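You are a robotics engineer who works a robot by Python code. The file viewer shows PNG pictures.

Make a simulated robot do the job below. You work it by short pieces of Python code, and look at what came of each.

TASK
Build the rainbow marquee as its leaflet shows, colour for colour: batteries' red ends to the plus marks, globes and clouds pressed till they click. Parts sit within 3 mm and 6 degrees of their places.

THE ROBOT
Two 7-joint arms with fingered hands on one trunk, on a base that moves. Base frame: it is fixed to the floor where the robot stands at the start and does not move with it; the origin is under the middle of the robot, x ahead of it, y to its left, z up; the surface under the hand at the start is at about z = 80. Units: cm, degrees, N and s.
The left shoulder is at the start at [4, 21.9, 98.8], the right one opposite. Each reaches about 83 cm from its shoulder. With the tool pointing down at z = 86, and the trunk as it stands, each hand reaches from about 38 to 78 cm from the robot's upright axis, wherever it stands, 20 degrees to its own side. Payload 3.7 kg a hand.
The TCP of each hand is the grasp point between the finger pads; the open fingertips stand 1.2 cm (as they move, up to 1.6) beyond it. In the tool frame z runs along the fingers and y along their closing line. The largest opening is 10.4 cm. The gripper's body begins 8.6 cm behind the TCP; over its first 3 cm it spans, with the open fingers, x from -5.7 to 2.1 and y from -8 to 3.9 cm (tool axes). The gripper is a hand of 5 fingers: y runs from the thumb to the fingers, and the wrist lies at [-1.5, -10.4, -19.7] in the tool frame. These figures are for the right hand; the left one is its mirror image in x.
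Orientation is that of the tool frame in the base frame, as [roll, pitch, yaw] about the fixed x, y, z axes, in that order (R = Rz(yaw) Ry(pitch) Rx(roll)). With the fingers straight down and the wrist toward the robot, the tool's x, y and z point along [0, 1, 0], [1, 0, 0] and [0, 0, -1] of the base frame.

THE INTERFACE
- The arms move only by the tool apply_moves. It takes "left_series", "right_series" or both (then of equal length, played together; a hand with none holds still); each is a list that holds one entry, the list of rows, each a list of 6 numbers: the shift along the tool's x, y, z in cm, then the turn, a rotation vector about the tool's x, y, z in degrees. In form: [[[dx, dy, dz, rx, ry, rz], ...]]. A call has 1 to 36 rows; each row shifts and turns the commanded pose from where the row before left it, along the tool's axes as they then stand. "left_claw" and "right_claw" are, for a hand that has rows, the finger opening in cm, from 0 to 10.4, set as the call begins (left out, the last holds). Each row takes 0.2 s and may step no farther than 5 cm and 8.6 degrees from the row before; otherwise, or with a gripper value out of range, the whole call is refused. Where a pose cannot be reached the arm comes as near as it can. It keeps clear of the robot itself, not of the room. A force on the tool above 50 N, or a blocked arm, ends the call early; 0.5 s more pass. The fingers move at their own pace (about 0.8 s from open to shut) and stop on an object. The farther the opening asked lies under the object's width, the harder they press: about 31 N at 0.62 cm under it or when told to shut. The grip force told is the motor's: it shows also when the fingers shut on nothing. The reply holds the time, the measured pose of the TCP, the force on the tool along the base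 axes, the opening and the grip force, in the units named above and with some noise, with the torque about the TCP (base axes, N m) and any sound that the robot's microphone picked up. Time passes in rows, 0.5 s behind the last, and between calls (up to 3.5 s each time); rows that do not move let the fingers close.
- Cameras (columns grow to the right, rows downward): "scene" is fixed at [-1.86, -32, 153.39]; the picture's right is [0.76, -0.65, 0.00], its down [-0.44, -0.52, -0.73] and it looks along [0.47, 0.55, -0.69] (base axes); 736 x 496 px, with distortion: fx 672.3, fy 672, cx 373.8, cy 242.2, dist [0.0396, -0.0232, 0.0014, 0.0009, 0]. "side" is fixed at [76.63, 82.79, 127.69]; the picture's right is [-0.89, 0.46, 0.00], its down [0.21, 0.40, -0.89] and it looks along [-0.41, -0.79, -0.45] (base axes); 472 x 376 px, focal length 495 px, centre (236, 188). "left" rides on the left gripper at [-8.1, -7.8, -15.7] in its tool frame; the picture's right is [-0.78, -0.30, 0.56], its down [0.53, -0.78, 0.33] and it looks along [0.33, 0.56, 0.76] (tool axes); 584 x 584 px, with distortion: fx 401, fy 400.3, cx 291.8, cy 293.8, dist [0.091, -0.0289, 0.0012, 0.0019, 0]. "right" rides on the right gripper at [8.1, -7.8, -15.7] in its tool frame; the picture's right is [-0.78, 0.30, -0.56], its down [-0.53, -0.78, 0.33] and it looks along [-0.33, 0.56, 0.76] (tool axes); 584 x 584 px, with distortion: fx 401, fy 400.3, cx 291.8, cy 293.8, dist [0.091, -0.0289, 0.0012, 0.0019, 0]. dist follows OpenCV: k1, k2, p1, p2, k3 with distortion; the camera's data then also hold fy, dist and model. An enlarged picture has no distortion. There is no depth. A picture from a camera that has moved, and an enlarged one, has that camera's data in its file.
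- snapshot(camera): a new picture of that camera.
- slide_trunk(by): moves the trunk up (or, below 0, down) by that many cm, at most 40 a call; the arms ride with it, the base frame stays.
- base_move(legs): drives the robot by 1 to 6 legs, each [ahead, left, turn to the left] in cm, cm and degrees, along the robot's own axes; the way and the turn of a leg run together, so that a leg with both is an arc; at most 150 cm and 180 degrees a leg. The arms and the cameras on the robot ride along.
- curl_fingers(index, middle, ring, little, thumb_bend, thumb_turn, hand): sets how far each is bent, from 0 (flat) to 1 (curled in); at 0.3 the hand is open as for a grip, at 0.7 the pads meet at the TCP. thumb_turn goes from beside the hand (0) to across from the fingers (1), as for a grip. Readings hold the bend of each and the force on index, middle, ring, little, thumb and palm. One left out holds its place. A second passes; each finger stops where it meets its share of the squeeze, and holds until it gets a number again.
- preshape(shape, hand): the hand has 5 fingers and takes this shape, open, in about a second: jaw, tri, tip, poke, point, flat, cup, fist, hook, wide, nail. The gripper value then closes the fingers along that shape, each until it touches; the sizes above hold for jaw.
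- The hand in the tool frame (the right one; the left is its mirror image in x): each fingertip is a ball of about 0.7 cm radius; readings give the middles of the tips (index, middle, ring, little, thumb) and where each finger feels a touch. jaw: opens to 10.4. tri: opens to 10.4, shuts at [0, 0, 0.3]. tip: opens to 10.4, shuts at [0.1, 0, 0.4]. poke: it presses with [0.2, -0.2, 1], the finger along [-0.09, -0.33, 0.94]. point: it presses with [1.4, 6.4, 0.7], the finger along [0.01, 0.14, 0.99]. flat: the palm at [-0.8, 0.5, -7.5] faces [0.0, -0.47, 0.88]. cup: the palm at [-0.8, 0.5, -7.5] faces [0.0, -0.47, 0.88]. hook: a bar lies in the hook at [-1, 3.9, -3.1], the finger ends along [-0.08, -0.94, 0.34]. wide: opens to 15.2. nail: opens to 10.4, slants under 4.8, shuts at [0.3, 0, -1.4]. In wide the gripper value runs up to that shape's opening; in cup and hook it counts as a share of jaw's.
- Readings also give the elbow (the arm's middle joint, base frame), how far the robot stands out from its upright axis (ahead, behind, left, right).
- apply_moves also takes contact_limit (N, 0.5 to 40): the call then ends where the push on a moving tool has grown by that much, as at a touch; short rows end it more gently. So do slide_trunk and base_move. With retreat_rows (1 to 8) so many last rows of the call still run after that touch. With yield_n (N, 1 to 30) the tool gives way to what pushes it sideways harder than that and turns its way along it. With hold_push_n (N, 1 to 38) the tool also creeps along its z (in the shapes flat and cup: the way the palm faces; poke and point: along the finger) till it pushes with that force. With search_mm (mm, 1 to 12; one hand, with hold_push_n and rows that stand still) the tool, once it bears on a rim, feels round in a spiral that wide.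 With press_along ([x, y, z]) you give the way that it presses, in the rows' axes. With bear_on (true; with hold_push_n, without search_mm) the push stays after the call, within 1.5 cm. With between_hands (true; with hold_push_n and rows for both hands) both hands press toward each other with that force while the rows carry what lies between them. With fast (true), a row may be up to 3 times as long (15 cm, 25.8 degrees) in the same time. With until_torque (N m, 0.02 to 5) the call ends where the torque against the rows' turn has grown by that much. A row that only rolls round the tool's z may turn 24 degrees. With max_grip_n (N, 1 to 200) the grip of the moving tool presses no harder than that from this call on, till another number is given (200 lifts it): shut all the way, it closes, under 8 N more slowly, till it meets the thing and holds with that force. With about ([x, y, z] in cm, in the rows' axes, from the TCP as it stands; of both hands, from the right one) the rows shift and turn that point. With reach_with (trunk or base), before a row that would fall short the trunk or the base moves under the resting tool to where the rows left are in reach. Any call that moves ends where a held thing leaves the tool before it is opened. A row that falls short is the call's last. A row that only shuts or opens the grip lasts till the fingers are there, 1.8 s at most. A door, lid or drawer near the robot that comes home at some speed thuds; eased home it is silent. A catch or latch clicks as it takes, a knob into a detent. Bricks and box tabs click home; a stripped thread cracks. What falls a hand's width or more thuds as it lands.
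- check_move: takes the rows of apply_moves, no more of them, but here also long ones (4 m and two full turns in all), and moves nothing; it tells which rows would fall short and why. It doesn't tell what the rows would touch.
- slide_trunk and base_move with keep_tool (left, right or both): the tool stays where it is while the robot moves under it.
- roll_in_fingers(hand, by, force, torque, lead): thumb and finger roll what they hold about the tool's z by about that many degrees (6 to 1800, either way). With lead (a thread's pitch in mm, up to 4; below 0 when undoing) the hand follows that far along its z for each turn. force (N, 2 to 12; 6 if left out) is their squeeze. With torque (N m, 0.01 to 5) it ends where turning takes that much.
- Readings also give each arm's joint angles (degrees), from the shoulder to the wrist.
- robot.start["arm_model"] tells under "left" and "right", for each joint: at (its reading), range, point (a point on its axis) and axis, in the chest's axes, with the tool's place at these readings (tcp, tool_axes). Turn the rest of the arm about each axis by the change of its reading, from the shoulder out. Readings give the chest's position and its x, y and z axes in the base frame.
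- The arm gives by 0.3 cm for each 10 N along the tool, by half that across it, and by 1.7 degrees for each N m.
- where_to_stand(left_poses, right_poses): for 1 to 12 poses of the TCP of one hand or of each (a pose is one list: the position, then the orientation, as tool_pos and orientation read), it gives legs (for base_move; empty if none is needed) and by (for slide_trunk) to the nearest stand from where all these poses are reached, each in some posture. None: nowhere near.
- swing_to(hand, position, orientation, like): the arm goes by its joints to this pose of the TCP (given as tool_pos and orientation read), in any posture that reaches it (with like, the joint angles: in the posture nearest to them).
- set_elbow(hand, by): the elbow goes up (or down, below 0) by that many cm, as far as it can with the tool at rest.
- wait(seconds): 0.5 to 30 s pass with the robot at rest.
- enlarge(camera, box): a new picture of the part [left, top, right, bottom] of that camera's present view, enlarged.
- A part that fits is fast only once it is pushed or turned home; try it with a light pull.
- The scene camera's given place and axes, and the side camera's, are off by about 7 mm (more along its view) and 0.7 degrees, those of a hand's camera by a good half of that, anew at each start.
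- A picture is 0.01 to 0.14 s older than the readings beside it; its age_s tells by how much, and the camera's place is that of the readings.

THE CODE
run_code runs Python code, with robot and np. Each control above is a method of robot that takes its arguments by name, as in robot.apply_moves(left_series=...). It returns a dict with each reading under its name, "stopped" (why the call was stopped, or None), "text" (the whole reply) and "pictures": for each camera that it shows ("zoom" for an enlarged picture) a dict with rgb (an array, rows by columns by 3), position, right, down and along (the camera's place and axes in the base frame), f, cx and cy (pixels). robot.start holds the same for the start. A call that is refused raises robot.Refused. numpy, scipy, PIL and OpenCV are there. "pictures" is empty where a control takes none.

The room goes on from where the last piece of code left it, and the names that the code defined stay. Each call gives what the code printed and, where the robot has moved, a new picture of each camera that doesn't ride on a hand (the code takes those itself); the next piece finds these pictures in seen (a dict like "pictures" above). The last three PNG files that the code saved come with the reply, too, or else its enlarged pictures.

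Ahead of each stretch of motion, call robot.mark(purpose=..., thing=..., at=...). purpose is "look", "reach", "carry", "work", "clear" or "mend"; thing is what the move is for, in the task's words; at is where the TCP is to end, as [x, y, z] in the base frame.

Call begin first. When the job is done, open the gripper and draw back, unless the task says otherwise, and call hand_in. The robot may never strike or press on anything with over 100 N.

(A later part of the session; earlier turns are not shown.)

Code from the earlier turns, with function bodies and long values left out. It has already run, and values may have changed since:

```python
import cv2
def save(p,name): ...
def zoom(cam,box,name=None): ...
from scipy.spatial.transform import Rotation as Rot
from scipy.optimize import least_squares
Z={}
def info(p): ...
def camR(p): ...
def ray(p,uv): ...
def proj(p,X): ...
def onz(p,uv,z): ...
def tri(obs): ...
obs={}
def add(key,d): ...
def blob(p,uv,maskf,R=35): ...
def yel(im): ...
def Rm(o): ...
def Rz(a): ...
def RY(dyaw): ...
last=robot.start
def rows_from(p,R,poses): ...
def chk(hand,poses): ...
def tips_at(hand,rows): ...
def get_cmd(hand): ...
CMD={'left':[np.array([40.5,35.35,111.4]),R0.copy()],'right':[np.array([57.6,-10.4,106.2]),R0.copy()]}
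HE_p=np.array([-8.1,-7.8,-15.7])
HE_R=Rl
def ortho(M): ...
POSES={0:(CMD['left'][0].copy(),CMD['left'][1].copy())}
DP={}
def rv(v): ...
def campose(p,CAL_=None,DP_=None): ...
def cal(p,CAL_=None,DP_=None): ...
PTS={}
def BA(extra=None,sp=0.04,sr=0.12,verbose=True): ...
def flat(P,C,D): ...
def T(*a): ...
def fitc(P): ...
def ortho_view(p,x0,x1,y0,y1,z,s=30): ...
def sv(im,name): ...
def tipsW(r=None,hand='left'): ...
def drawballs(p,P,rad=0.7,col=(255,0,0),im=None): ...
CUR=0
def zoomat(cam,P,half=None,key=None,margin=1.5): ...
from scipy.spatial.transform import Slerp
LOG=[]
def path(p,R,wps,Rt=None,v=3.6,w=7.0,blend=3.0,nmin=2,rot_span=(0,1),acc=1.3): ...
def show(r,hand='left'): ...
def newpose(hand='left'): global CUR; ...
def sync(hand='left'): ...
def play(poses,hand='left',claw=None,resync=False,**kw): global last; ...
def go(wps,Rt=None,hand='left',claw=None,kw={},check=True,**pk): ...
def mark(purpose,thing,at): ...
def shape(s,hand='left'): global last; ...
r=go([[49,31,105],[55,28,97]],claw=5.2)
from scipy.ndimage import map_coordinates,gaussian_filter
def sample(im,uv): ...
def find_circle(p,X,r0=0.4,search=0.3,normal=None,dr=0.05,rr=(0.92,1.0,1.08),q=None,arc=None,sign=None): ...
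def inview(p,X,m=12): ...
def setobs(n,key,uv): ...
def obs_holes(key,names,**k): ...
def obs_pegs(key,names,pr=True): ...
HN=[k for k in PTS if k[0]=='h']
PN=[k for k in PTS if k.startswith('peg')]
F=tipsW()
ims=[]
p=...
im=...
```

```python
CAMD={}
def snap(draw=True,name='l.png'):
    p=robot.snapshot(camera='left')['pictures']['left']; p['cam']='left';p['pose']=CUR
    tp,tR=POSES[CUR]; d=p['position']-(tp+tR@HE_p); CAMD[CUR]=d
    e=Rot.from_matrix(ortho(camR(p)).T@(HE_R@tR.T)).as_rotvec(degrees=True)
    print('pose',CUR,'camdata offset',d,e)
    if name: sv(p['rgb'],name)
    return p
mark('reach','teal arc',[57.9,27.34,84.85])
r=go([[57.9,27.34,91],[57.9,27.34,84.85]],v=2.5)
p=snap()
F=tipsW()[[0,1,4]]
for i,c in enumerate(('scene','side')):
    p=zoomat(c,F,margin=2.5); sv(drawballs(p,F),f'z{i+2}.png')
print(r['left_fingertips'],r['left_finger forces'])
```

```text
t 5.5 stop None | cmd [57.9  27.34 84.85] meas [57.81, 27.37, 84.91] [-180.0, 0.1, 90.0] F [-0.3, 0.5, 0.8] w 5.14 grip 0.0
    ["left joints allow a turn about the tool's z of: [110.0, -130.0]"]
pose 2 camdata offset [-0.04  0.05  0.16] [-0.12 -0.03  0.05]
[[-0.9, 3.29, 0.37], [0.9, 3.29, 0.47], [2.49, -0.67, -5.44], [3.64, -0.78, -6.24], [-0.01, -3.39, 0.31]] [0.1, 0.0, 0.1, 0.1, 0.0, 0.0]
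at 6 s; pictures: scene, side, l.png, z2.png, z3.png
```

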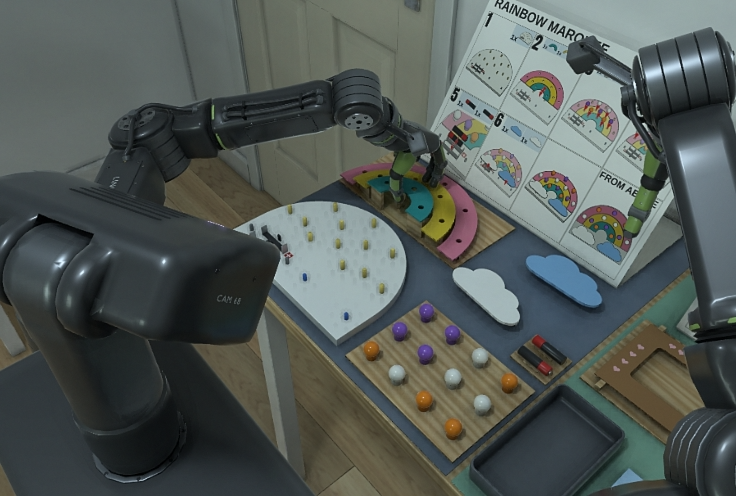

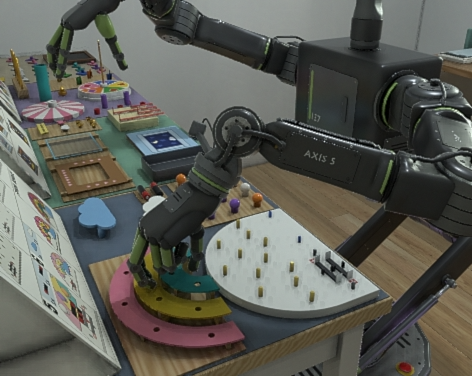

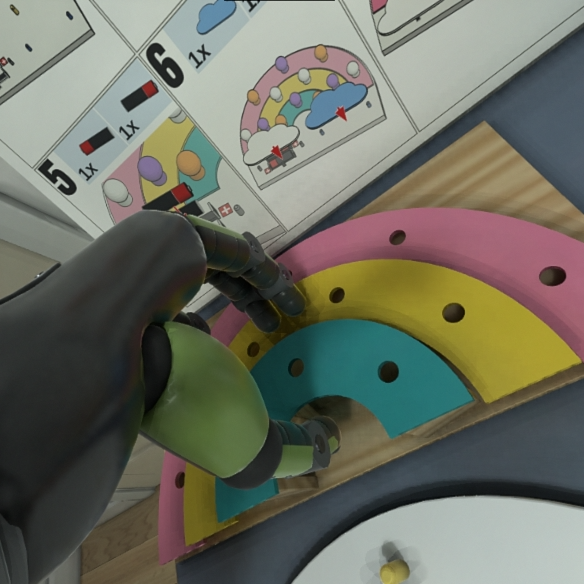

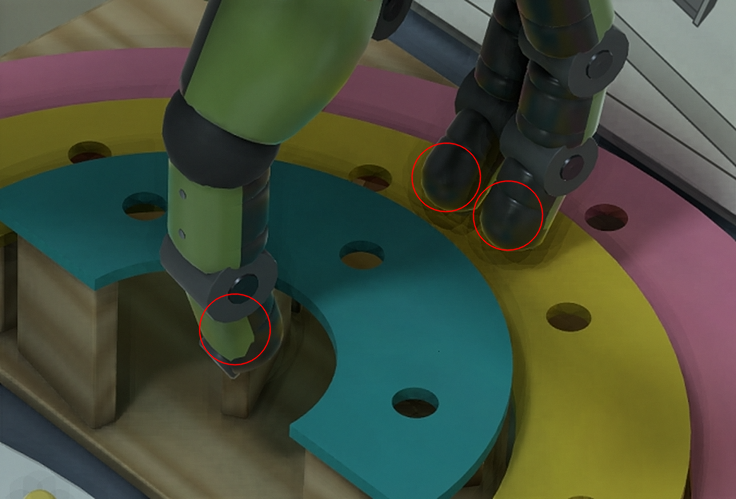

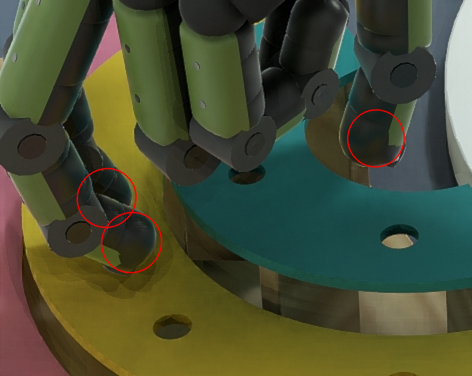

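```python
zoomat('left',[PTS[k] for k in ('hT2','hT3','hP4','hP5','hY3','hY4')],key='l2_arc',margin=1)
zoomat('left',[PTS['pegP3']],key='l2_peg')
im=obs_holes('l2_arc',['hT2','hT3','hP4','hP5','hY3','hY4'],search=0.4,r0=0.43,rr=(0.96,1,1.04)); sv(im,'z1.png')
obs_pegs('l2_peg',['pegP3'])
BA(flat,sp=0.1,sr=0.2)
def grip(claw,hand='left',n=1,**kw):
    r=play([tuple(CMD[hand])]*n,hand,claw,**kw); print('   tips',np.array(r[hand+'_fingertips'])[[0,1,4]].tolist(),r[hand+'_finger forces']); return r
r=grip(0,max_grip_n=12)
p=snap()
F=tipsW()[[0,1,4]]
for i,c in enumerate(('scene','side')):
    p=zoomat(c,F,margin=3.5); sv(drawballs(p,F),f'z{i+2}.png')
```

```text
l2_arc hT2 [0.18 0.1  0.  ] 6.0 0.45
l2_arc hT3 [0.19 0.1  0.  ] 10.2 0.45
l2_arc hP4 [0.18 0.1  0.  ] 10.7 0.45
l2_arc hP5 [0.18 0.1  0.  ] 11.9 0.45
l2_arc hY3 [0.18 0.1  0.  ] 10.2 0.45
l2_arc hY4 [0.18 0.1  0.  ] 11.9 0.45
l2_peg pegP3 [-0.2  -0.21] 1.16 True
scene [-0.02  0.03 -0.18 -0.43  0.06 -0.32] +- [0.29 0.28 0.26 0.1  0.11 0.17]
side [-0.13  0.23 -0.05  0.17 -0.3  -0.05] +- [0.29 0.26 0.23 0.07 0.1  0.17]
left [-0.06  0.04 -0.06 -0.19  0.04 -0.12] +- [0.21 0.21 0.21 0.16 0.16 0.18]
pose 0 [ 0.06  0.01 -0.11  0.05 -0.04  0.02]
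pose 1 [ 0.04  0.03  0.12 -0.01 -0.05  0.07]
pose 2 [-0.1  -0.05 -0.   -0.01 -0.01 -0.01]
{'sc_base': 0.006, 'si_base': 0.005, 'l_base': 0.004, 'l1_peg': 0.005, 'l2_peg': 0.0, 'l1_arc': 0.005, 'l_arc': 0.004, 'sc_arc': 0.003, 'si_arc': 0.003, 'l2_arc': 0.002, 'sc_glob': 0.009, 'si_glob': 0.011}
t 7.0 stop None | cmd [57.9  27.34 84.85] meas [57.8, 27.39, 84.93] [-180.0, 0.1, 90.0] F [0.1, 0.0, -0.2] w 2.98 grip 12.1
    ["left joints allow a turn about the tool's z of: [110.0, -130.0]"]
   tips [[-0.84, 2.1, 0.44], [0.93, 1.88, 0.4], [-0.09, -2.38, 0.36]] [2.5, 3.8, 0.0, 0.0, 6.2, 0.0]
pose 3 camdata offset [-0.04  0.06  0.19] [-0.12  0.01  0.06]
at 7 s; pictures: scene, side, l.png, z2.png, z3.png
```

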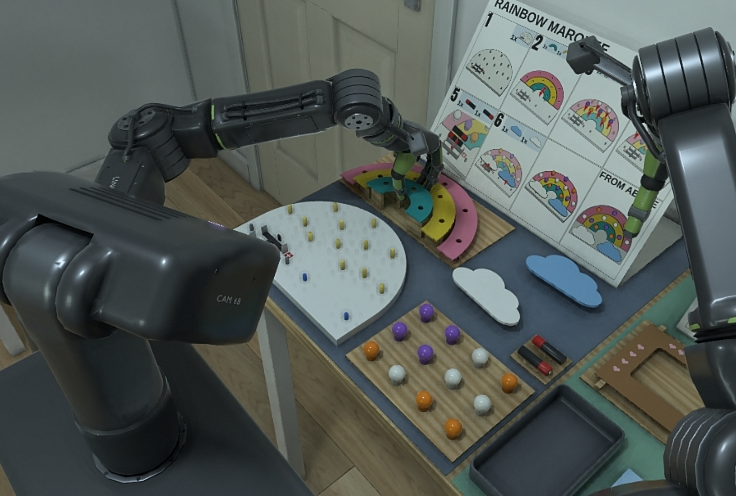

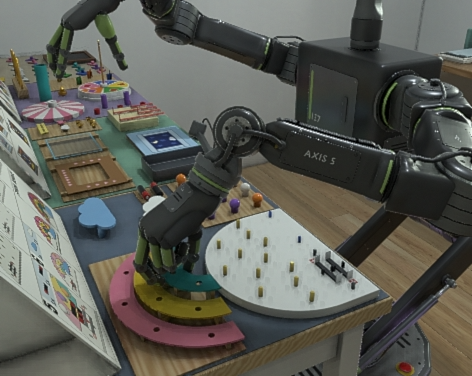

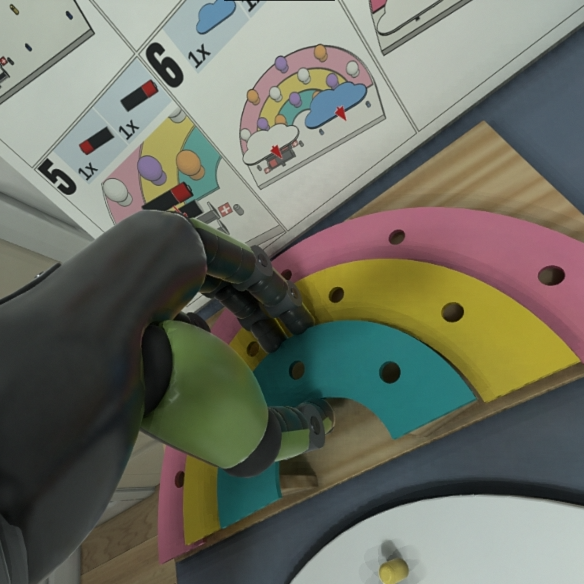

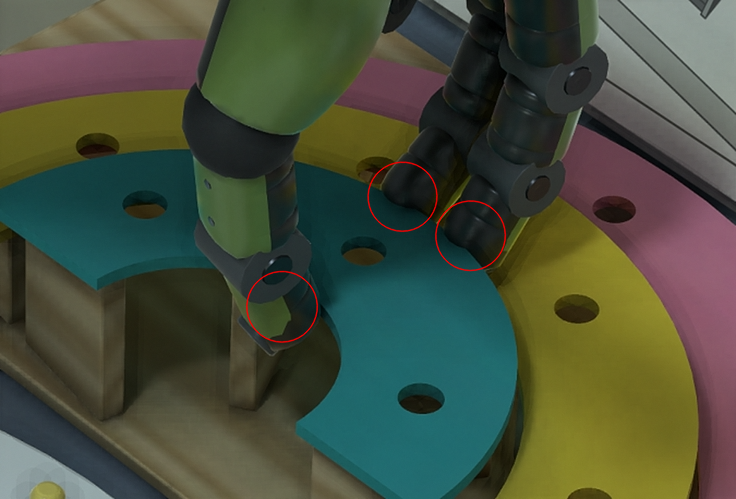

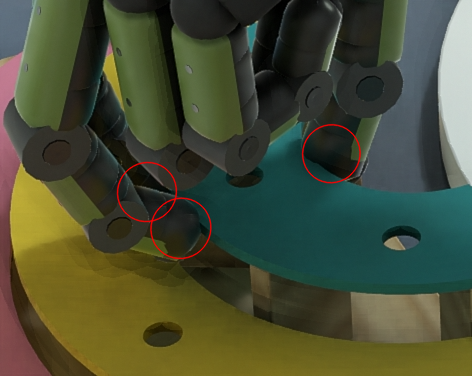

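```python
mark('carry','teal arc',[42.2,27.4,83.0])
r=go([[57.9,27.34,88.0],[42.2,27.4,87.5],[42.2,27.4,84.2]],v=3.0,blend=2.2)
print(r['left_fingertips'],r['left_finger forces'])
p=snap()
TP=np.array([PTS[k] for k in ('pegT1','pegT2','pegT3')])+[0,0,1.2]
for i,c in enumerate(('scene','side')):
    p=zoomat(c,TP,margin=3.5,key=c+'_hov'); sv(p['rgb'],f'z{i+2}.png')
```

```text
t 9.5 stop None | cmd [42.2 27.4 84.2] meas [42.34, 27.43, 84.19] [-180.0, 0.1, 90.0] F [0.3, 1.0, 0.0] w 2.69 grip 12.6
    ["left joints allow a turn about the tool's z of: [220.0, -130.0]"]
[[-0.91, 1.91, 0.4], [0.74, 1.89, 0.41], [2.55, -0.44, -6.49], [3.8, -0.64, -7.03], [-0.09, -2.38, 0.36]] [5.1, 6.3, 0.0, 0.0, 11.3, 0.1]
pose 4 camdata offset [0.17 0.06 0.07] [-0.07  0.05  0.04]
at 9 s; pictures: scene, side, l.png, z2.png, z3.png
```

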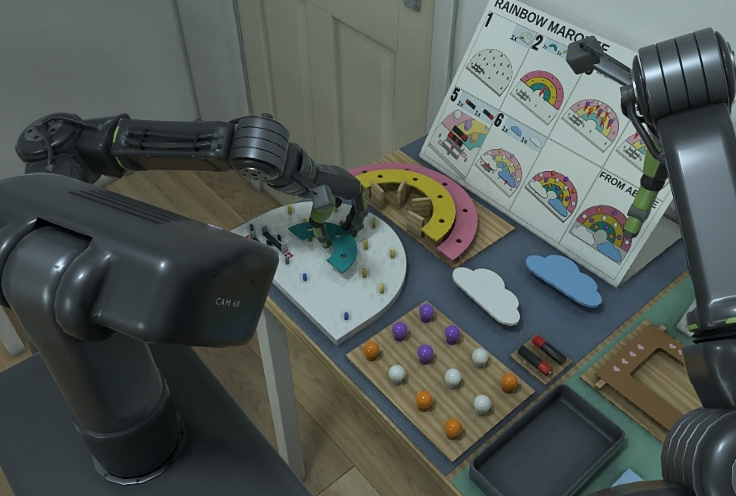

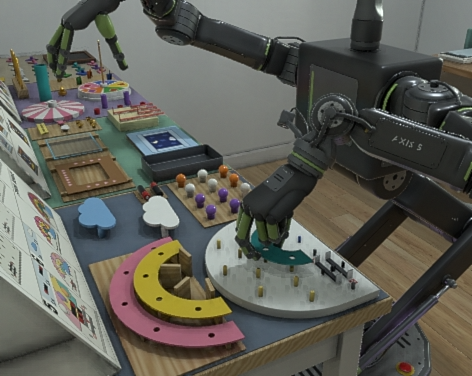

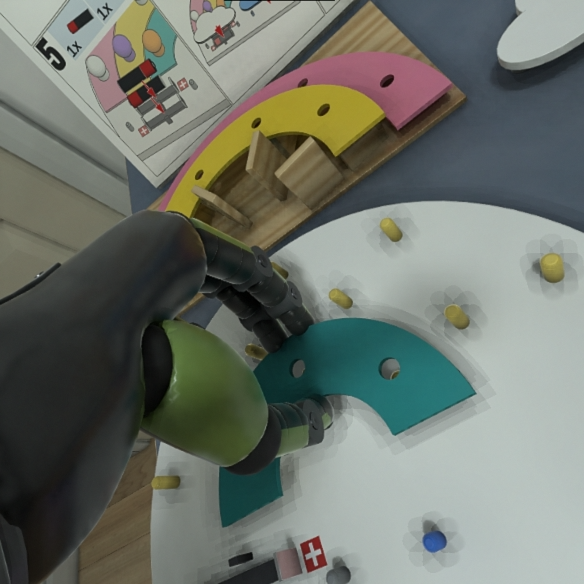

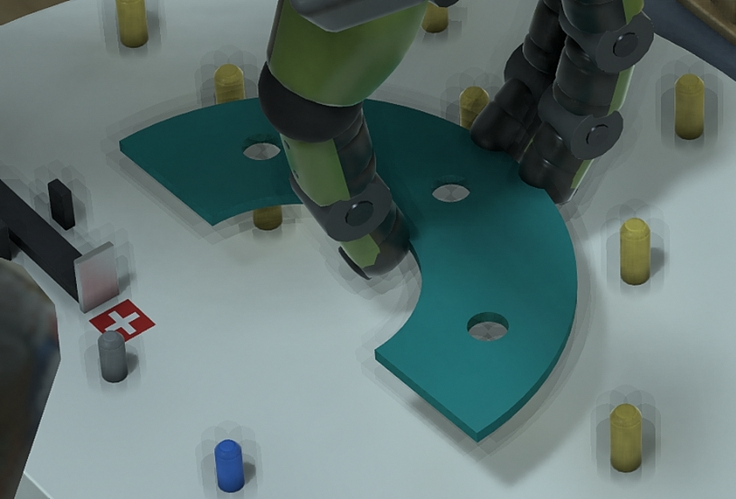

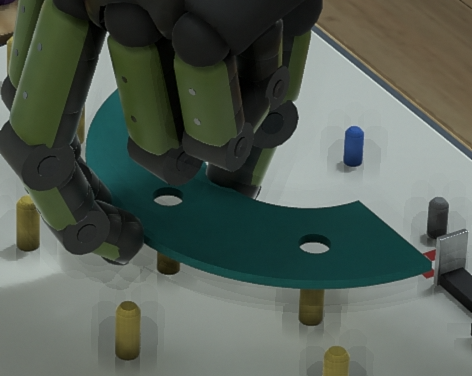

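```python
def locate(keys_pegs=(),keys_holes=(),extra=()):
    """fit the present hand pose offset DP[CUR] from known static points"""
    O=[(k,n,uv) for n,o in obs.items() for k,uv in o if Z[k]['cam']=='left' and Z[k]['pose']==CUR and n in PTS]
    def res(x):
        D=dict(DP); D[CUR]=x; out=[]
        for k,n,uv in O:
            q=cal(Z[k],None,D); out+=list((proj(q,PTS[n])[0]-uv)/q['f']*np.linalg.norm(PTS[n]-q['position'])/0.015)
        return np.r_[out,x[:3]/0.15,x[3:]/0.1]
    s=least_squares(res,np.zeros(6),loss='soft_l1',f_scale=2); DP[CUR]=s.x
    print('pose',CUR,'offset',s.x,'n',len(O),'rms',np.sqrt(np.mean(s.fun[:-6]**2))*0.015)
zoomat('left',[PTS[k] for k in ('pegP4','pegP5','pegY3','pegY4','pegT3','pegT2')],key='l4_peg',margin=1.2)
zoomat('left',[PTS[k] for k in ('hY3','hY4','hP5')],key='l4_arc',margin=1.2)
obs_pegs('l4_peg',['pegP4','pegP5','pegY3','pegY4'])
obs_holes('l4_arc',['hY3','hY4','hP5'],search=0.4,r0=0.44,rr=(0.96,1,1.04))
locate()
def held_holes(pred,views,search=0.4):
    out={}; ims={}
    for n,ks in views.items():
        o=[]
        for k in ks:
            uv,s,r,C=find_circle(Z[k],pred[n],r0=0.44,search=search,rr=(0.96,1,1.04))
            o.append((cal(Z[k]),uv)); im=ims.setdefault(k,np.ascontiguousarray(Z[k]['rgb'].copy()))
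            t=np.linspace(0,2*np.pi,30); cv2.polylines(im,[np.round(proj(cal(Z[k]),C+r*np.c_[np.cos(t),np.sin(t),0*t])*16).astype(np.int32)],True,(255,0,0),1,cv2.LINE_AA,4)
            print('  ',n,k,C,round(s,1))
        if len(o)>1:
            X,e=tri(o); out[n]=X; print(n,X,e,'peg-hole',PTS['peg'+n]-X)
    for i,(k,im) in enumerate(ims.items()): sv(im,f'z{i+1}.png')
    return out
pred={n:np.r_[PTS['peg'+n][:2],84.1] for n in ('T1','T2','T3')}
H=held_holes(pred,dict(T1=['scene_hov','side_hov'],T2=['scene_hov','side_hov','l4_peg'],T3=['scene_hov','l4_peg']))
```

```text
l4_peg pegP4 [-0.12  0.02] 1.17 True
l4_peg pegP5 [-0.12  0.  ] 1.17 True
l4_peg pegY3 [-0.11  0.01] 1.16 True
l4_peg pegY4 [-0.14  0.  ] 1.16 True
l4_arc hY3 [0.07 0.09 0.  ] 12.1 0.46
l4_arc hY4 [0.05 0.07 0.  ] 11.9 0.46
l4_arc hP5 [0.04 0.06 0.  ] 12.0 0.46
pose 4 offset [-0.04 -0.09 -0.06 -0.02 -0.12  0.05] n 7 rms 0.009688867778557432
   T1 scene_hov [39.79 31.07 84.1 ] 6.4
   T1 side_hov [40.04 31.49 84.1 ] 8.2
T1 [39.89 31.25 83.91] [0.02, 0.02] peg-hole [ 0.06  0.1  -1.68]
   T2 scene_hov [42.17 27.14 84.1 ] 5.8
   T2 side_hov [42.44 27.56 84.1 ] 7.3
   T2 l4_peg [42.18 27.21 84.1 ] 5.7
T2 [42.29 27.31 83.9 ] [0.01, 0.0, 0.01] peg-hole [-0.04  0.04 -1.68]
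   T3 scene_hov [40.07 23.19 84.1 ] 7.4
   T3 l4_peg [40.04 23.21 84.1 ] 8.0
T3 [40.06 23.21 84.08] [0.02, 0.02] peg-hole [-0.12  0.16 -1.86]
at 9 s; pictures: z1.png, z2.png, z3.png
```

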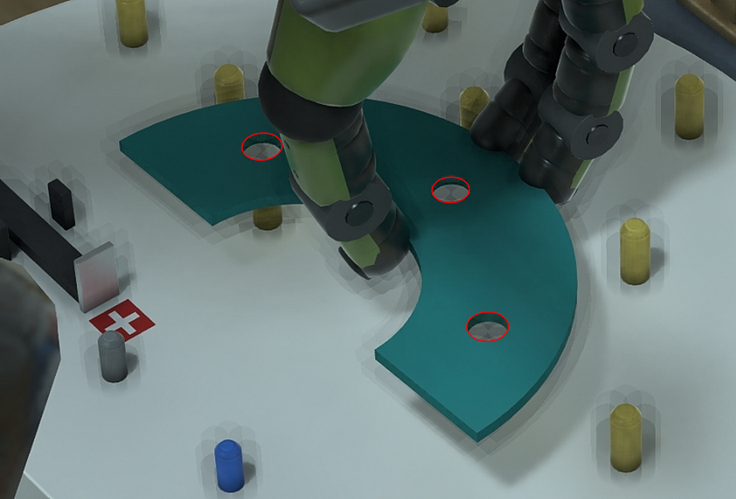

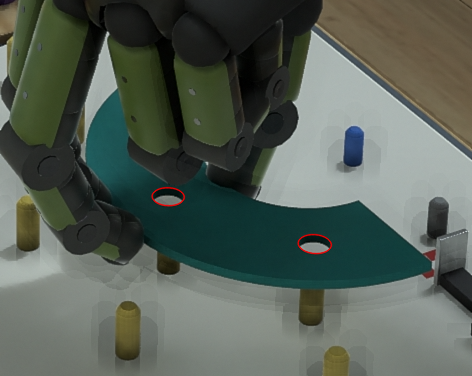

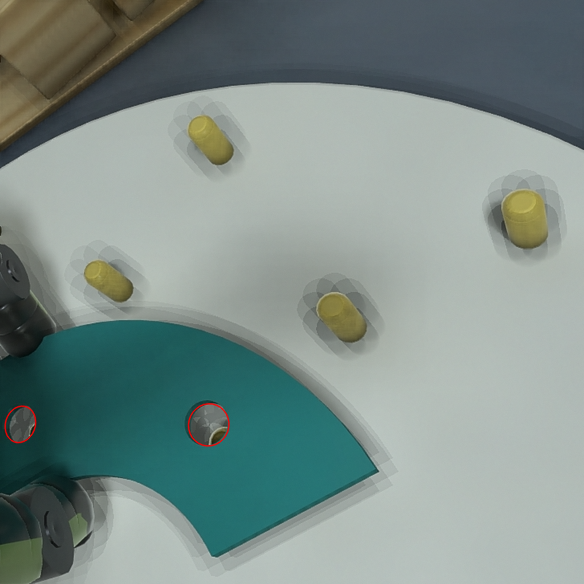

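```python
def rigid(A,B):
    A=np.array(A);B=np.array(B); a=A.mean(0);b=B.mean(0)
    U,_,V=np.linalg.svd((B-b).T@(A-a)); R=U@np.diag([1,1,np.linalg.det(U@V)])@V
    return R,b-R@a
def corrected(H,ztop):
    A=[H[n] for n in H]; B=[np.r_[PTS['peg'+n][:2],ztop] for n in H]
    R,t=rigid(A,B); print('rot',Rot.from_matrix(R).as_rotvec(degrees=True),'res',(np.array(A)@R.T+t-B).round(2).tolist())
    p,Q=CMD['left']; return R@p+t,R@Q
p1,Q1=corrected(H,83.6); print(p1)
poses=[((CMD['left'][0]+p1)/2+[0,0,0.1],Q1),(p1,Q1)]+[(p1-[0,0,d],Q1) for d in (0.35,0.7,1.0,1.15)]
mark('carry','teal arc',poses[-1][0])
r=play(poses,contact_limit=5)
print(r['left_fingertips'],r['left_finger forces'])
p=snap()
for i,c in enumerate(('scene','side')):
    p=zoomat(c,TP,margin=3.5); sv(p['rgb'],f'z{i+2}.png')
```

```text
rot [ 1.26 -2.24 -1.36] res [[0.0, 0.02, 0.0], [0.0, 0.02, 0.0], [-0.01, -0.05, 0.0]]
[42.16 27.46 83.89]
t 11.2 stop None | cmd [42.16 27.46 82.74] meas [42.21, 27.42, 82.84] [178.1, -1.2, 88.6] F [-0.2, -0.4, -0.6] w 2.7 grip 12.0
    ["left joints allow a turn about the tool's z of: [220.0, -110.0]"]
[[-0.91, 1.91, 0.4], [0.74, 1.89, 0.41], [2.55, -0.44, -6.49], [3.8, -0.64, -7.03], [-0.09, -2.38, 0.36]] [4.9, 6.4, 0.0, 0.1, 11.3, 0.0]
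pose 5 camdata offset [ 0.13 -0.07  0.14] [-0.1   0.2   0.07]
at 11 s; pictures: scene, side, l.png, z2.png, z3.png
```

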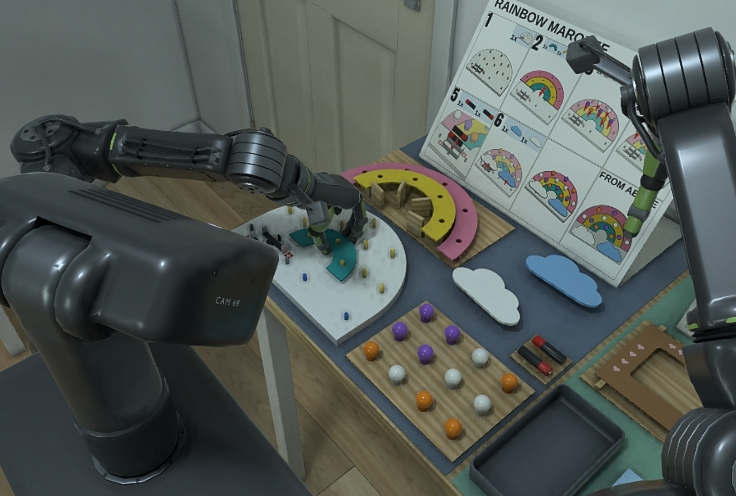

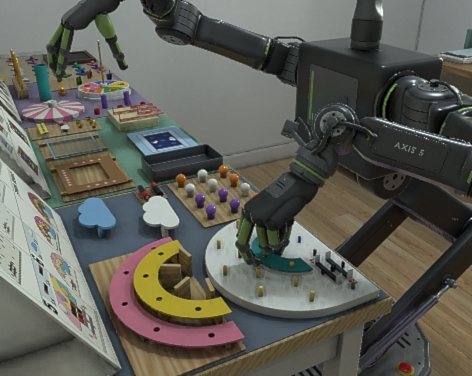

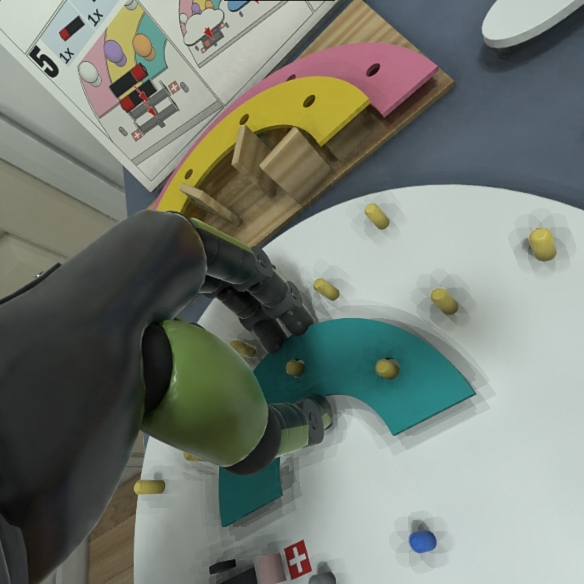

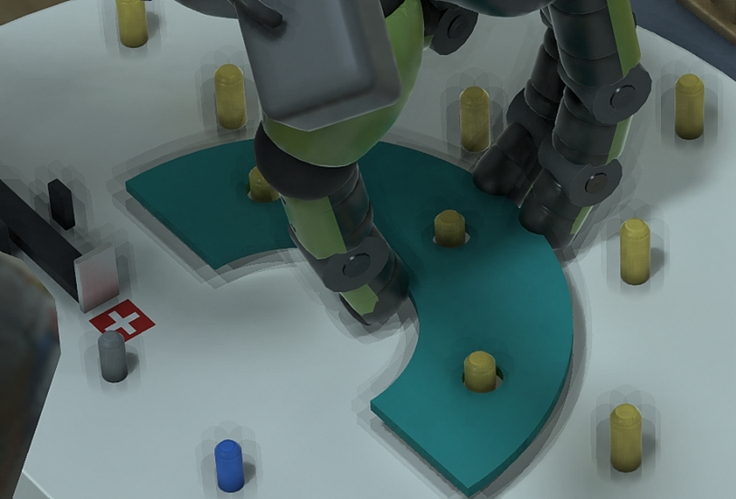

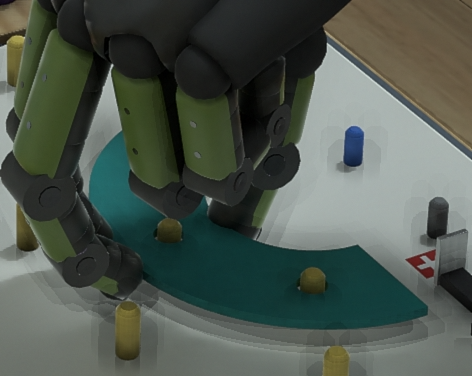

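```python
mark('clear','teal arc',CMD['left'][0]+[0,0,4])
r=grip(4.7)
AC=np.array([53.36,27.33]); phi=12
g=np.r_[AC+8.18*np.array([np.cos(np.radians(phi)),np.sin(np.radians(phi))]),83.5]
mark('reach','yellow arc',g)
p0=CMD['left'][0]
r=go([p0+[0,0,6.5],g+[0,0,6.5],g+[0,0,3.2]],RY(phi),claw=5.0,blend=[3,2],rot_span=(0.15,0.85))
p=snap()
p=zoomat('scene',np.array([[56,27,84],[63,31,84],[40,23,82],[40,31,82]]),margin=2); sv(drawballs(p,tipsW()[[0,1,4]]-[0,0,3.2]),'z2.png')
p=zoomat('left',np.array([[56,27,84],[63,31,84],[56,23,84],[56,31,84]]),margin=2); sv(drawballs(p,tipsW()[[0,1,4]]-[0,0,3.2]),'z3.png')
```

```text
t 12.7 stop None | cmd [42.16 27.46 82.74] meas [42.22, 27.45, 82.85] [178.0, -1.2, 88.7] F [0.0, 0.0, -0.1] w 4.74 grip 0.1
    ["left joints allow a turn about the tool's z of: [220.0, -110.0]"]
   tips [[-0.89, 3.15, 0.42], [0.94, 3.09, 0.43], [-0.05, -3.3, 0.27]] [0.0, 0.0, 0.0, 0.0, 0.1, 0.0]
t 15.5 stop None | cmd [61.36 29.03 86.7 ] meas [61.12, 29.13, 86.66] [-180.0, -0.1, 101.8] F [0.2, 0.1, 0.2] w 4.93 grip 0.0
    ["left joints allow a turn about the tool's z of: [90.0, -100.0]"]
pose 7 camdata offset [-0.12 -0.02 -0.01] [-0.   -0.   -0.27]
at 16 s; pictures: scene, side, l.png, z2.png, z3.png
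```

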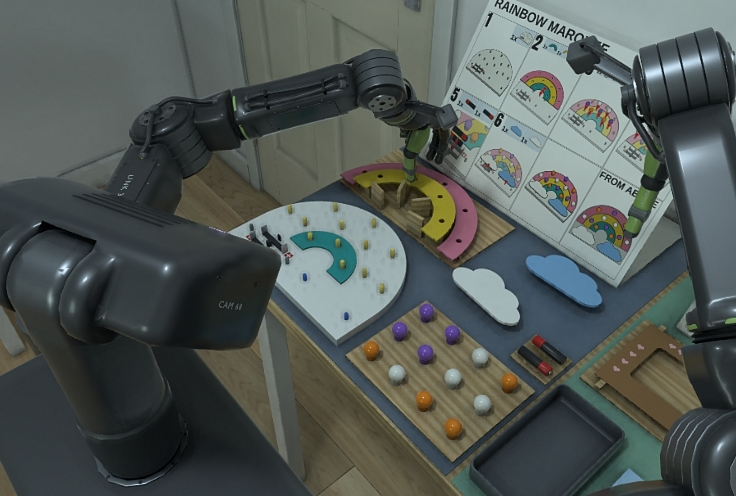

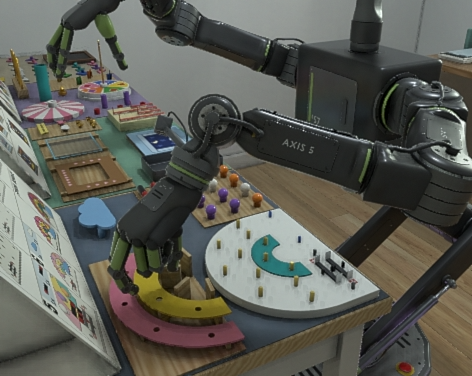

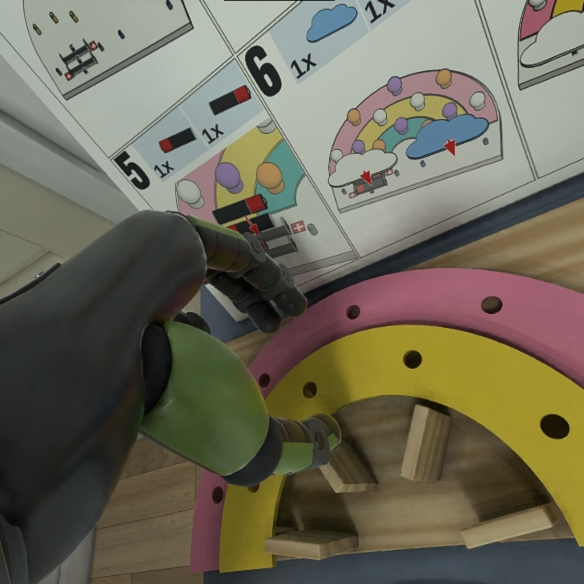

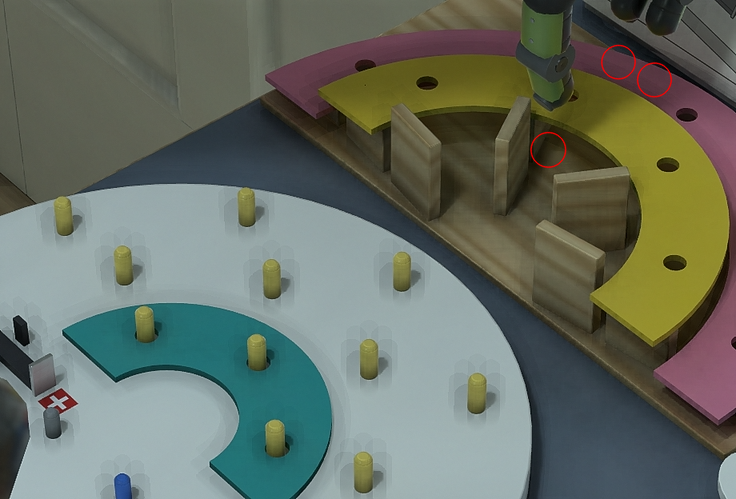

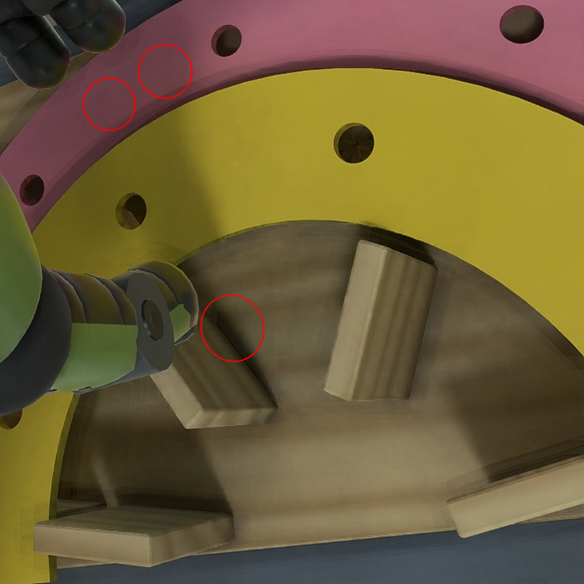

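```python
Z['l7_a']=p
zoomat('left',[PTS[k] for k in ('hY2','hY3','hY4','hP3','hP4')],key='l7_arc',margin=1.2)
obs_holes('l7_arc',['hY2','hY3','hY4','hP3','hP4'],search=0.45,r0=0.45,rr=(0.96,1,1.04))
locate()
for uv in [(358,240),(386,246),(347,398),(324,389),(186,427),(203,412),(151,372)]:
    X=onz(cal(p),uv,84.4); d=X[:2]-AC; print(X,np.linalg.norm(d),np.degrees(np.arctan2(d[1],d[0])))
print(tipsW()[4]+DP[CUR][:3])
```

```text
l7_arc hY2 [0.23 0.11 0.  ] 7.9 0.45
l7_arc hY3 [0.26 0.1  0.  ] 11.9 0.45
l7_arc hY4 [0.27 0.07 0.  ] 13.4 0.45
l7_arc hP3 [0.25 0.12 0.  ] 10.1 0.45
l7_arc hP4 [0.29 0.1  0.  ] 11.6 0.45
pose 7 offset [-0.23 -0.09 -0.04  0.02  0.01 -0.21] n 5 rms 0.005718540915260166
[58.77 24.55 84.4 ] 6.08374551105651 -27.2311971056032
[58.53 24.04 84.4 ] 6.12738604965009 -32.49966721949321
[56.   25.56 84.4 ] 3.1823512872757824 -33.896742916125035
[56.22 25.96 84.4 ] 3.1733738478629263 -25.515792599388117
[55.98 29.1  84.4 ] 3.15987752052072 34.011418331952356
[56.2  28.65 84.4 ] 3.1304599106739084 24.85519764548261
[57.15 29.73 84.4 ] 4.4915593631956705 32.358147297178824
[57.86 28.21 86.33]
at 16 s; pictures: 129_zoom.png
```

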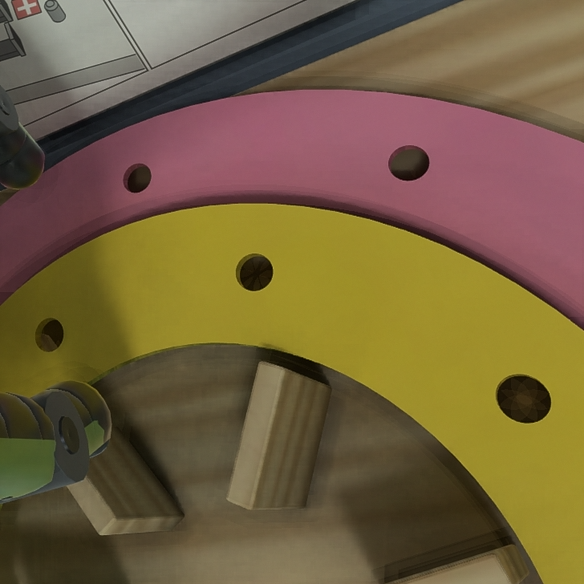

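```python
phi=11
g=np.r_[AC+8.33*np.array([np.cos(np.radians(phi)),np.sin(np.radians(phi))]),83.46]-DP[CUR][:3]
print(g)
mark('reach','yellow arc',g)
r=go([g+[0,0,2.2],g],RY(phi),v=1.5,kw=dict(contact_limit=4),rot_span=(0,0.5))
if not r['stopped']:
    r=grip(0,max_grip_n=12)
p=snap()
F=tipsW()[[0,1,4]]
for i,c in enumerate(('scene','side')):
    p=zoomat(c,F,margin=3.5); sv(p['rgb'],f'z{i+2}.png')
```

```text
[61.77 29.01 83.5 ]
t 17.2 stop None | cmd [61.77 29.01 83.5 ] meas [61.73, 28.93, 83.53] [-179.8, -0.1, 101.4] F [0.0, 0.8, 0.0] w 4.93 grip 0.1
    ["left joints allow a turn about the tool's z of: [90.0, -100.0]"]
t 18.5 stop None | cmd [61.77 29.01 83.5 ] meas [61.7, 28.98, 83.64] [-179.8, -0.1, 101.4] F [-0.4, 0.5, -0.8] w 2.83 grip 11.9
    ["left joints allow a turn about the tool's z of: [90.0, -100.0]"]
   tips [[-0.94, 2.03, 0.36], [0.8, 2.03, 0.38], [-0.17, -2.45, 0.35]] [2.4, 3.9, 0.0, 0.0, 6.2, 0.0]
pose 9 camdata offset [ 0.15  0.07 -0.03] [0.04 0.15 0.22]
at 19 s; pictures: scene, side, l.png, z2.png, z3.png
```

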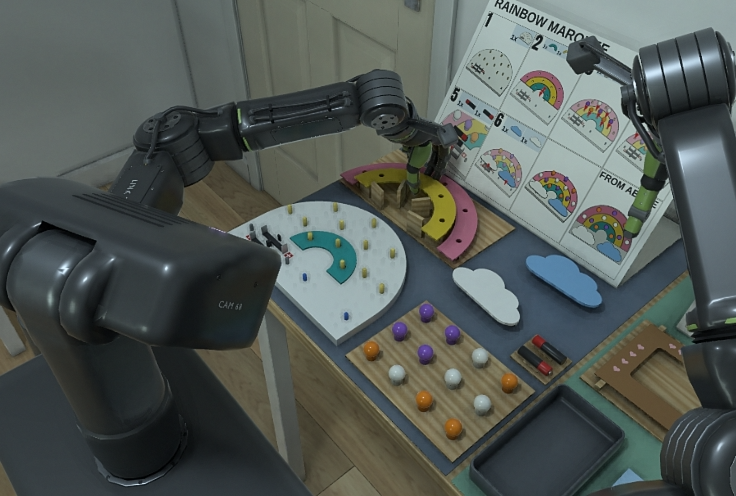

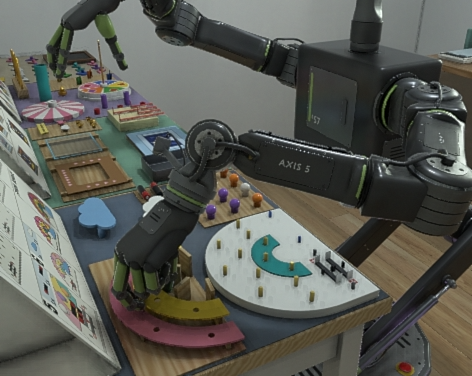

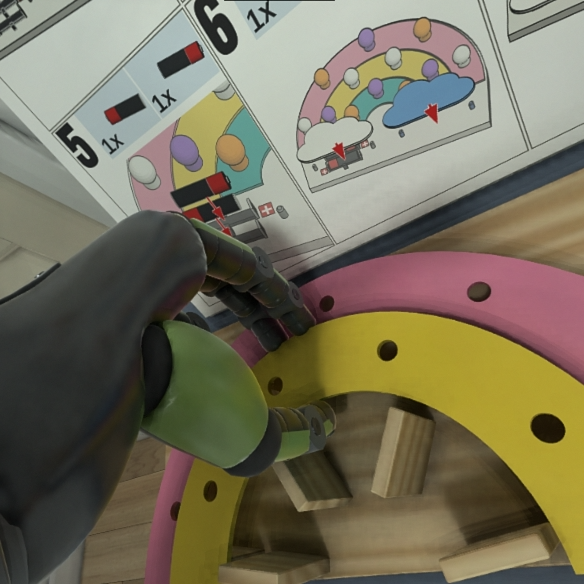

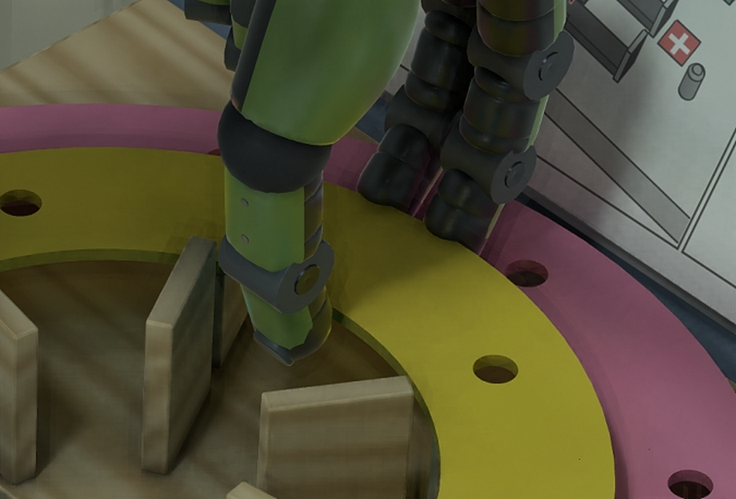

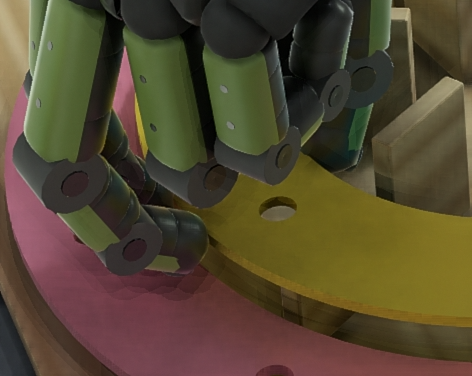

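```python
p0=CMD['left'][0].copy(); h=np.array([45.97,29.03,84.35])
mark('carry','yellow arc',h-[0,0,1.4])
r=go([p0+[0,0,4.8],np.r_[h[:2],88.0],h],v=2.8,blend=2.0)
print(r['left_fingertips'],r['left_finger forces'])
p=snap()
def hover_pics(names,z,lmarg=1.3):
    P=np.array([np.r_[PTS['peg'+n][:2],z] for n in names])
    for c in ('scene','side'): zoomat(c,P,margin=2.5,key=c+'_hov')
    return P
P=hover_pics(['Y1','Y2','Y3','Y4'],84.0)
sv(Z['scene_hov']['rgb'],'z2.png'); sv(Z['side_hov']['rgb'],'z3.png')
```

```text
t 21.2 stop None | cmd [45.97 29.03 84.35] meas [45.8, 29.11, 84.45] [-179.9, 0.1, 100.7] F [-0.4, 0.9, 0.2] w 2.76 grip 11.9
    ["left joints allow a turn about the tool's z of: [210.0, -120.0]"]
[[-0.84, 1.91, 0.45], [0.9, 1.92, 0.42], [2.5, -0.45, -6.66], [3.71, -0.56, -7.06], [-0.17, -2.44, 0.34]] [4.9, 7.3, 0.1, 0.1, 12.2, 0.1]
pose 10 camdata offset [-0.06  0.14  0.18] [-0.06  0.07 -0.21]
at 21 s; pictures: scene, side, l.png, z2.png, z3.png
```

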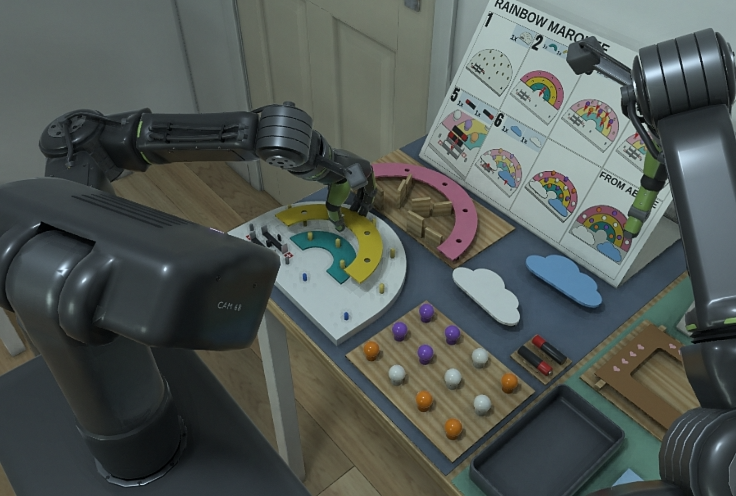

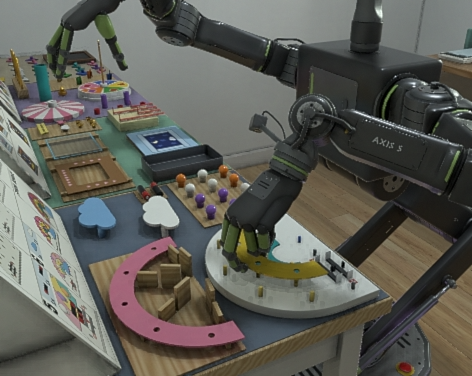

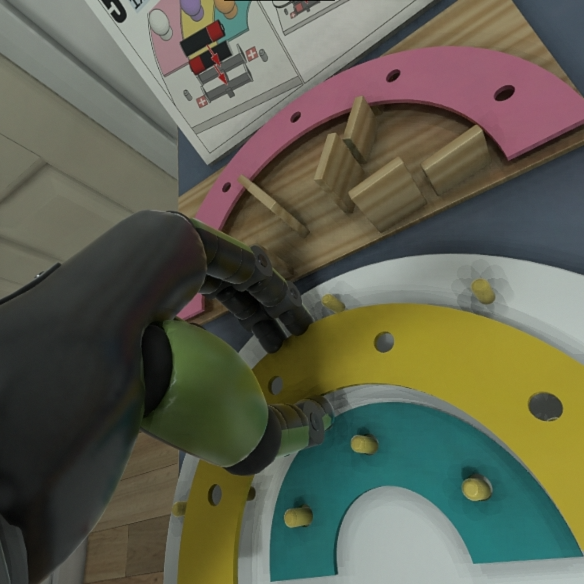

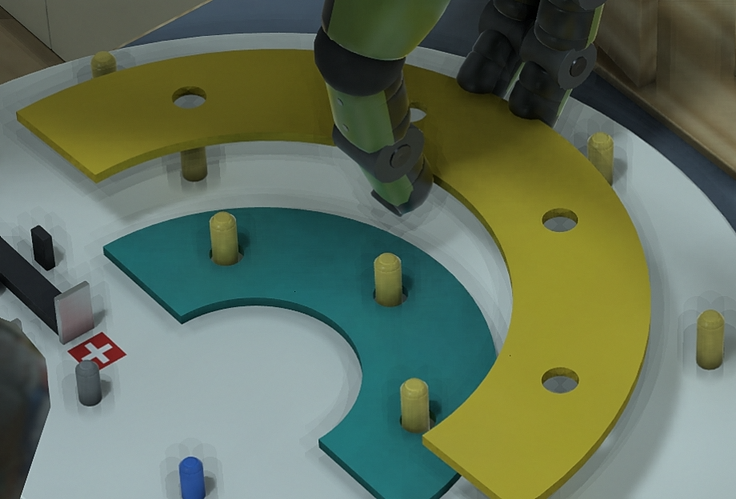

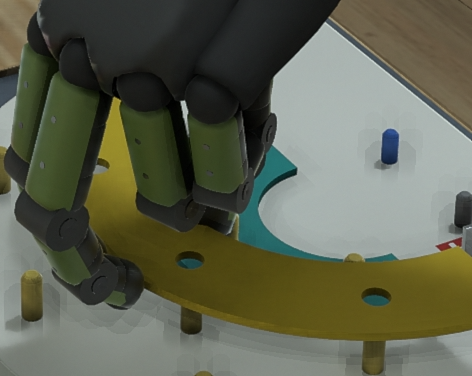

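```python
k=f'l{CUR}'
zoomat('left',[PTS[n] for n in ('hP2','hP3','hP4','hP5')],key=k+'_arc',margin=1.2)
zoomat('left',[PTS[n] for n in ('pegP4','pegY3','pegY4','pegT3')],key=k+'_a',margin=1.5)
zoomat('left',[P[0],P[1],PTS['pegT2']],key=k+'_b',margin=1.5)
obs_holes(k+'_arc',['hP2','hP3','hP4','hP5'],search=0.4,r0=0.45,rr=(0.96,1,1.04))
obs_pegs(k+'_a',['pegP4'])
locate()
def fit_held(views,z0,search=0.45,init=None):
    names=list(views); M=np.array([np.r_[PTS['peg'+n][:2],z0] for n in names]); c=M.mean(0)
    x=np.zeros(6) if init is None else init
    place=lambda x:(M-c)@rv(x[3:]).T+c+x[:3]
    for it in range(2):
        X=place(x); O=[]; ims={}
        for i,n in enumerate(names):
            for k in views[n]:
                if not inview(Z[k],X[i],15): continue
                uv,s,r,C=find_circle(Z[k],X[i],r0=0.45,search=search if it==0 else 0.12,rr=(0.97,1,1.03)); O.append((i,k,uv,s))
                im=ims.setdefault(k,np.ascontiguousarray(Z[k]['rgb'].copy())); t=np.linspace(0,2*np.pi,30)
                cv2.polylines(im,[np.round(proj(cal(Z[k]),C+r*np.c_[np.cos(t),np.sin(t),0*t])*16).astype(np.int32)],True,(255,0,0),1,cv2.LINE_AA,4)
        def res(x):
            X=place(x); out=[]
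            for i,k,uv,s in O:
                q=cal(Z[k]); out+=list((proj(q,X[i])[0]-uv)/q['f']*np.linalg.norm(X[i]-q['position']))
            return np.array(out)
        s=least_squares(res,x,loss='soft_l1',f_scale=0.03); x=s.x
    for (i,k,uv,sc),e in zip(O,s.fun.reshape(-1,2)): print('  ',names[i],k,round(sc,1),e)
    X=place(x); print('fit',x)
    for n,v in zip(names,X): print(n,v,'peg-hole',PTS['peg'+n][:2]-v[:2])
    W=[cv2.resize(im,(int(im.shape[1]*400/im.shape[0]),400)) for im in ims.values()]
    sv(np.hstack(W[:2]),'z1.png')
    if len(W)>2: sv(np.hstack(W[2:]),'z2.png')
    return dict(zip(names,X))
H=fit_held(dict(Y1=['scene_hov','side_hov',k+'_b'],Y2=['side_hov',k+'_b'],Y3=['scene_hov',k+'_a'],Y4=['scene_hov',k+'_a']),84.25,search=0.6)
```

```text
l10_arc hP2 [ 0.04 -0.02  0.  ] 10.6 0.45
l10_arc hP3 [0.02 0.02 0.  ] 11.0 0.45
l10_arc hP4 [0.05 0.05 0.  ] 11.5 0.45
l10_arc hP5 [0.09 0.06 0.  ] 12.0 0.45
l10_a pegP4 [-0.09 -0.14] 1.15 True
pose 10 offset [-0.17 -0.03  0.08 -0.03 -0.06 -0.1 ] n 5 rms 0.005411230427056342
   Y1 scene_hov 6.6 [-0.    0.02]
   Y1 side_hov 7.4 [-0.02 -0.01]
   Y1 l10_b 6.6 [-0.01  0.  ]
   Y2 side_hov 6.4 [-0.02  0.  ]
   Y2 l10_b 6.0 [-0.01  0.  ]
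   Y3 scene_hov 8.6 [-0.    0.01]
   Y3 l10_a 8.8 [-0.01  0.01]
   Y4 scene_hov 9.2 [-0.01 -0.  ]
   Y4 l10_a 10.6 [ 0. -0.]
fit [ 0.28  0.06  0.04 -1.4   1.01  1.96]
Y1 [41.41 34.66 84.15] peg-hole [-0.03  0.01]
Y2 [45.49 30.42 84.19] peg-hole [-0.18 -0.12]
Y3 [45.69 24.54 84.33] peg-hole [-0.38 -0.13]
Y4 [41.89 20.04 84.51] peg-hole [-0.53  0.  ]
at 21 s; pictures: z1.png, z2.png
```

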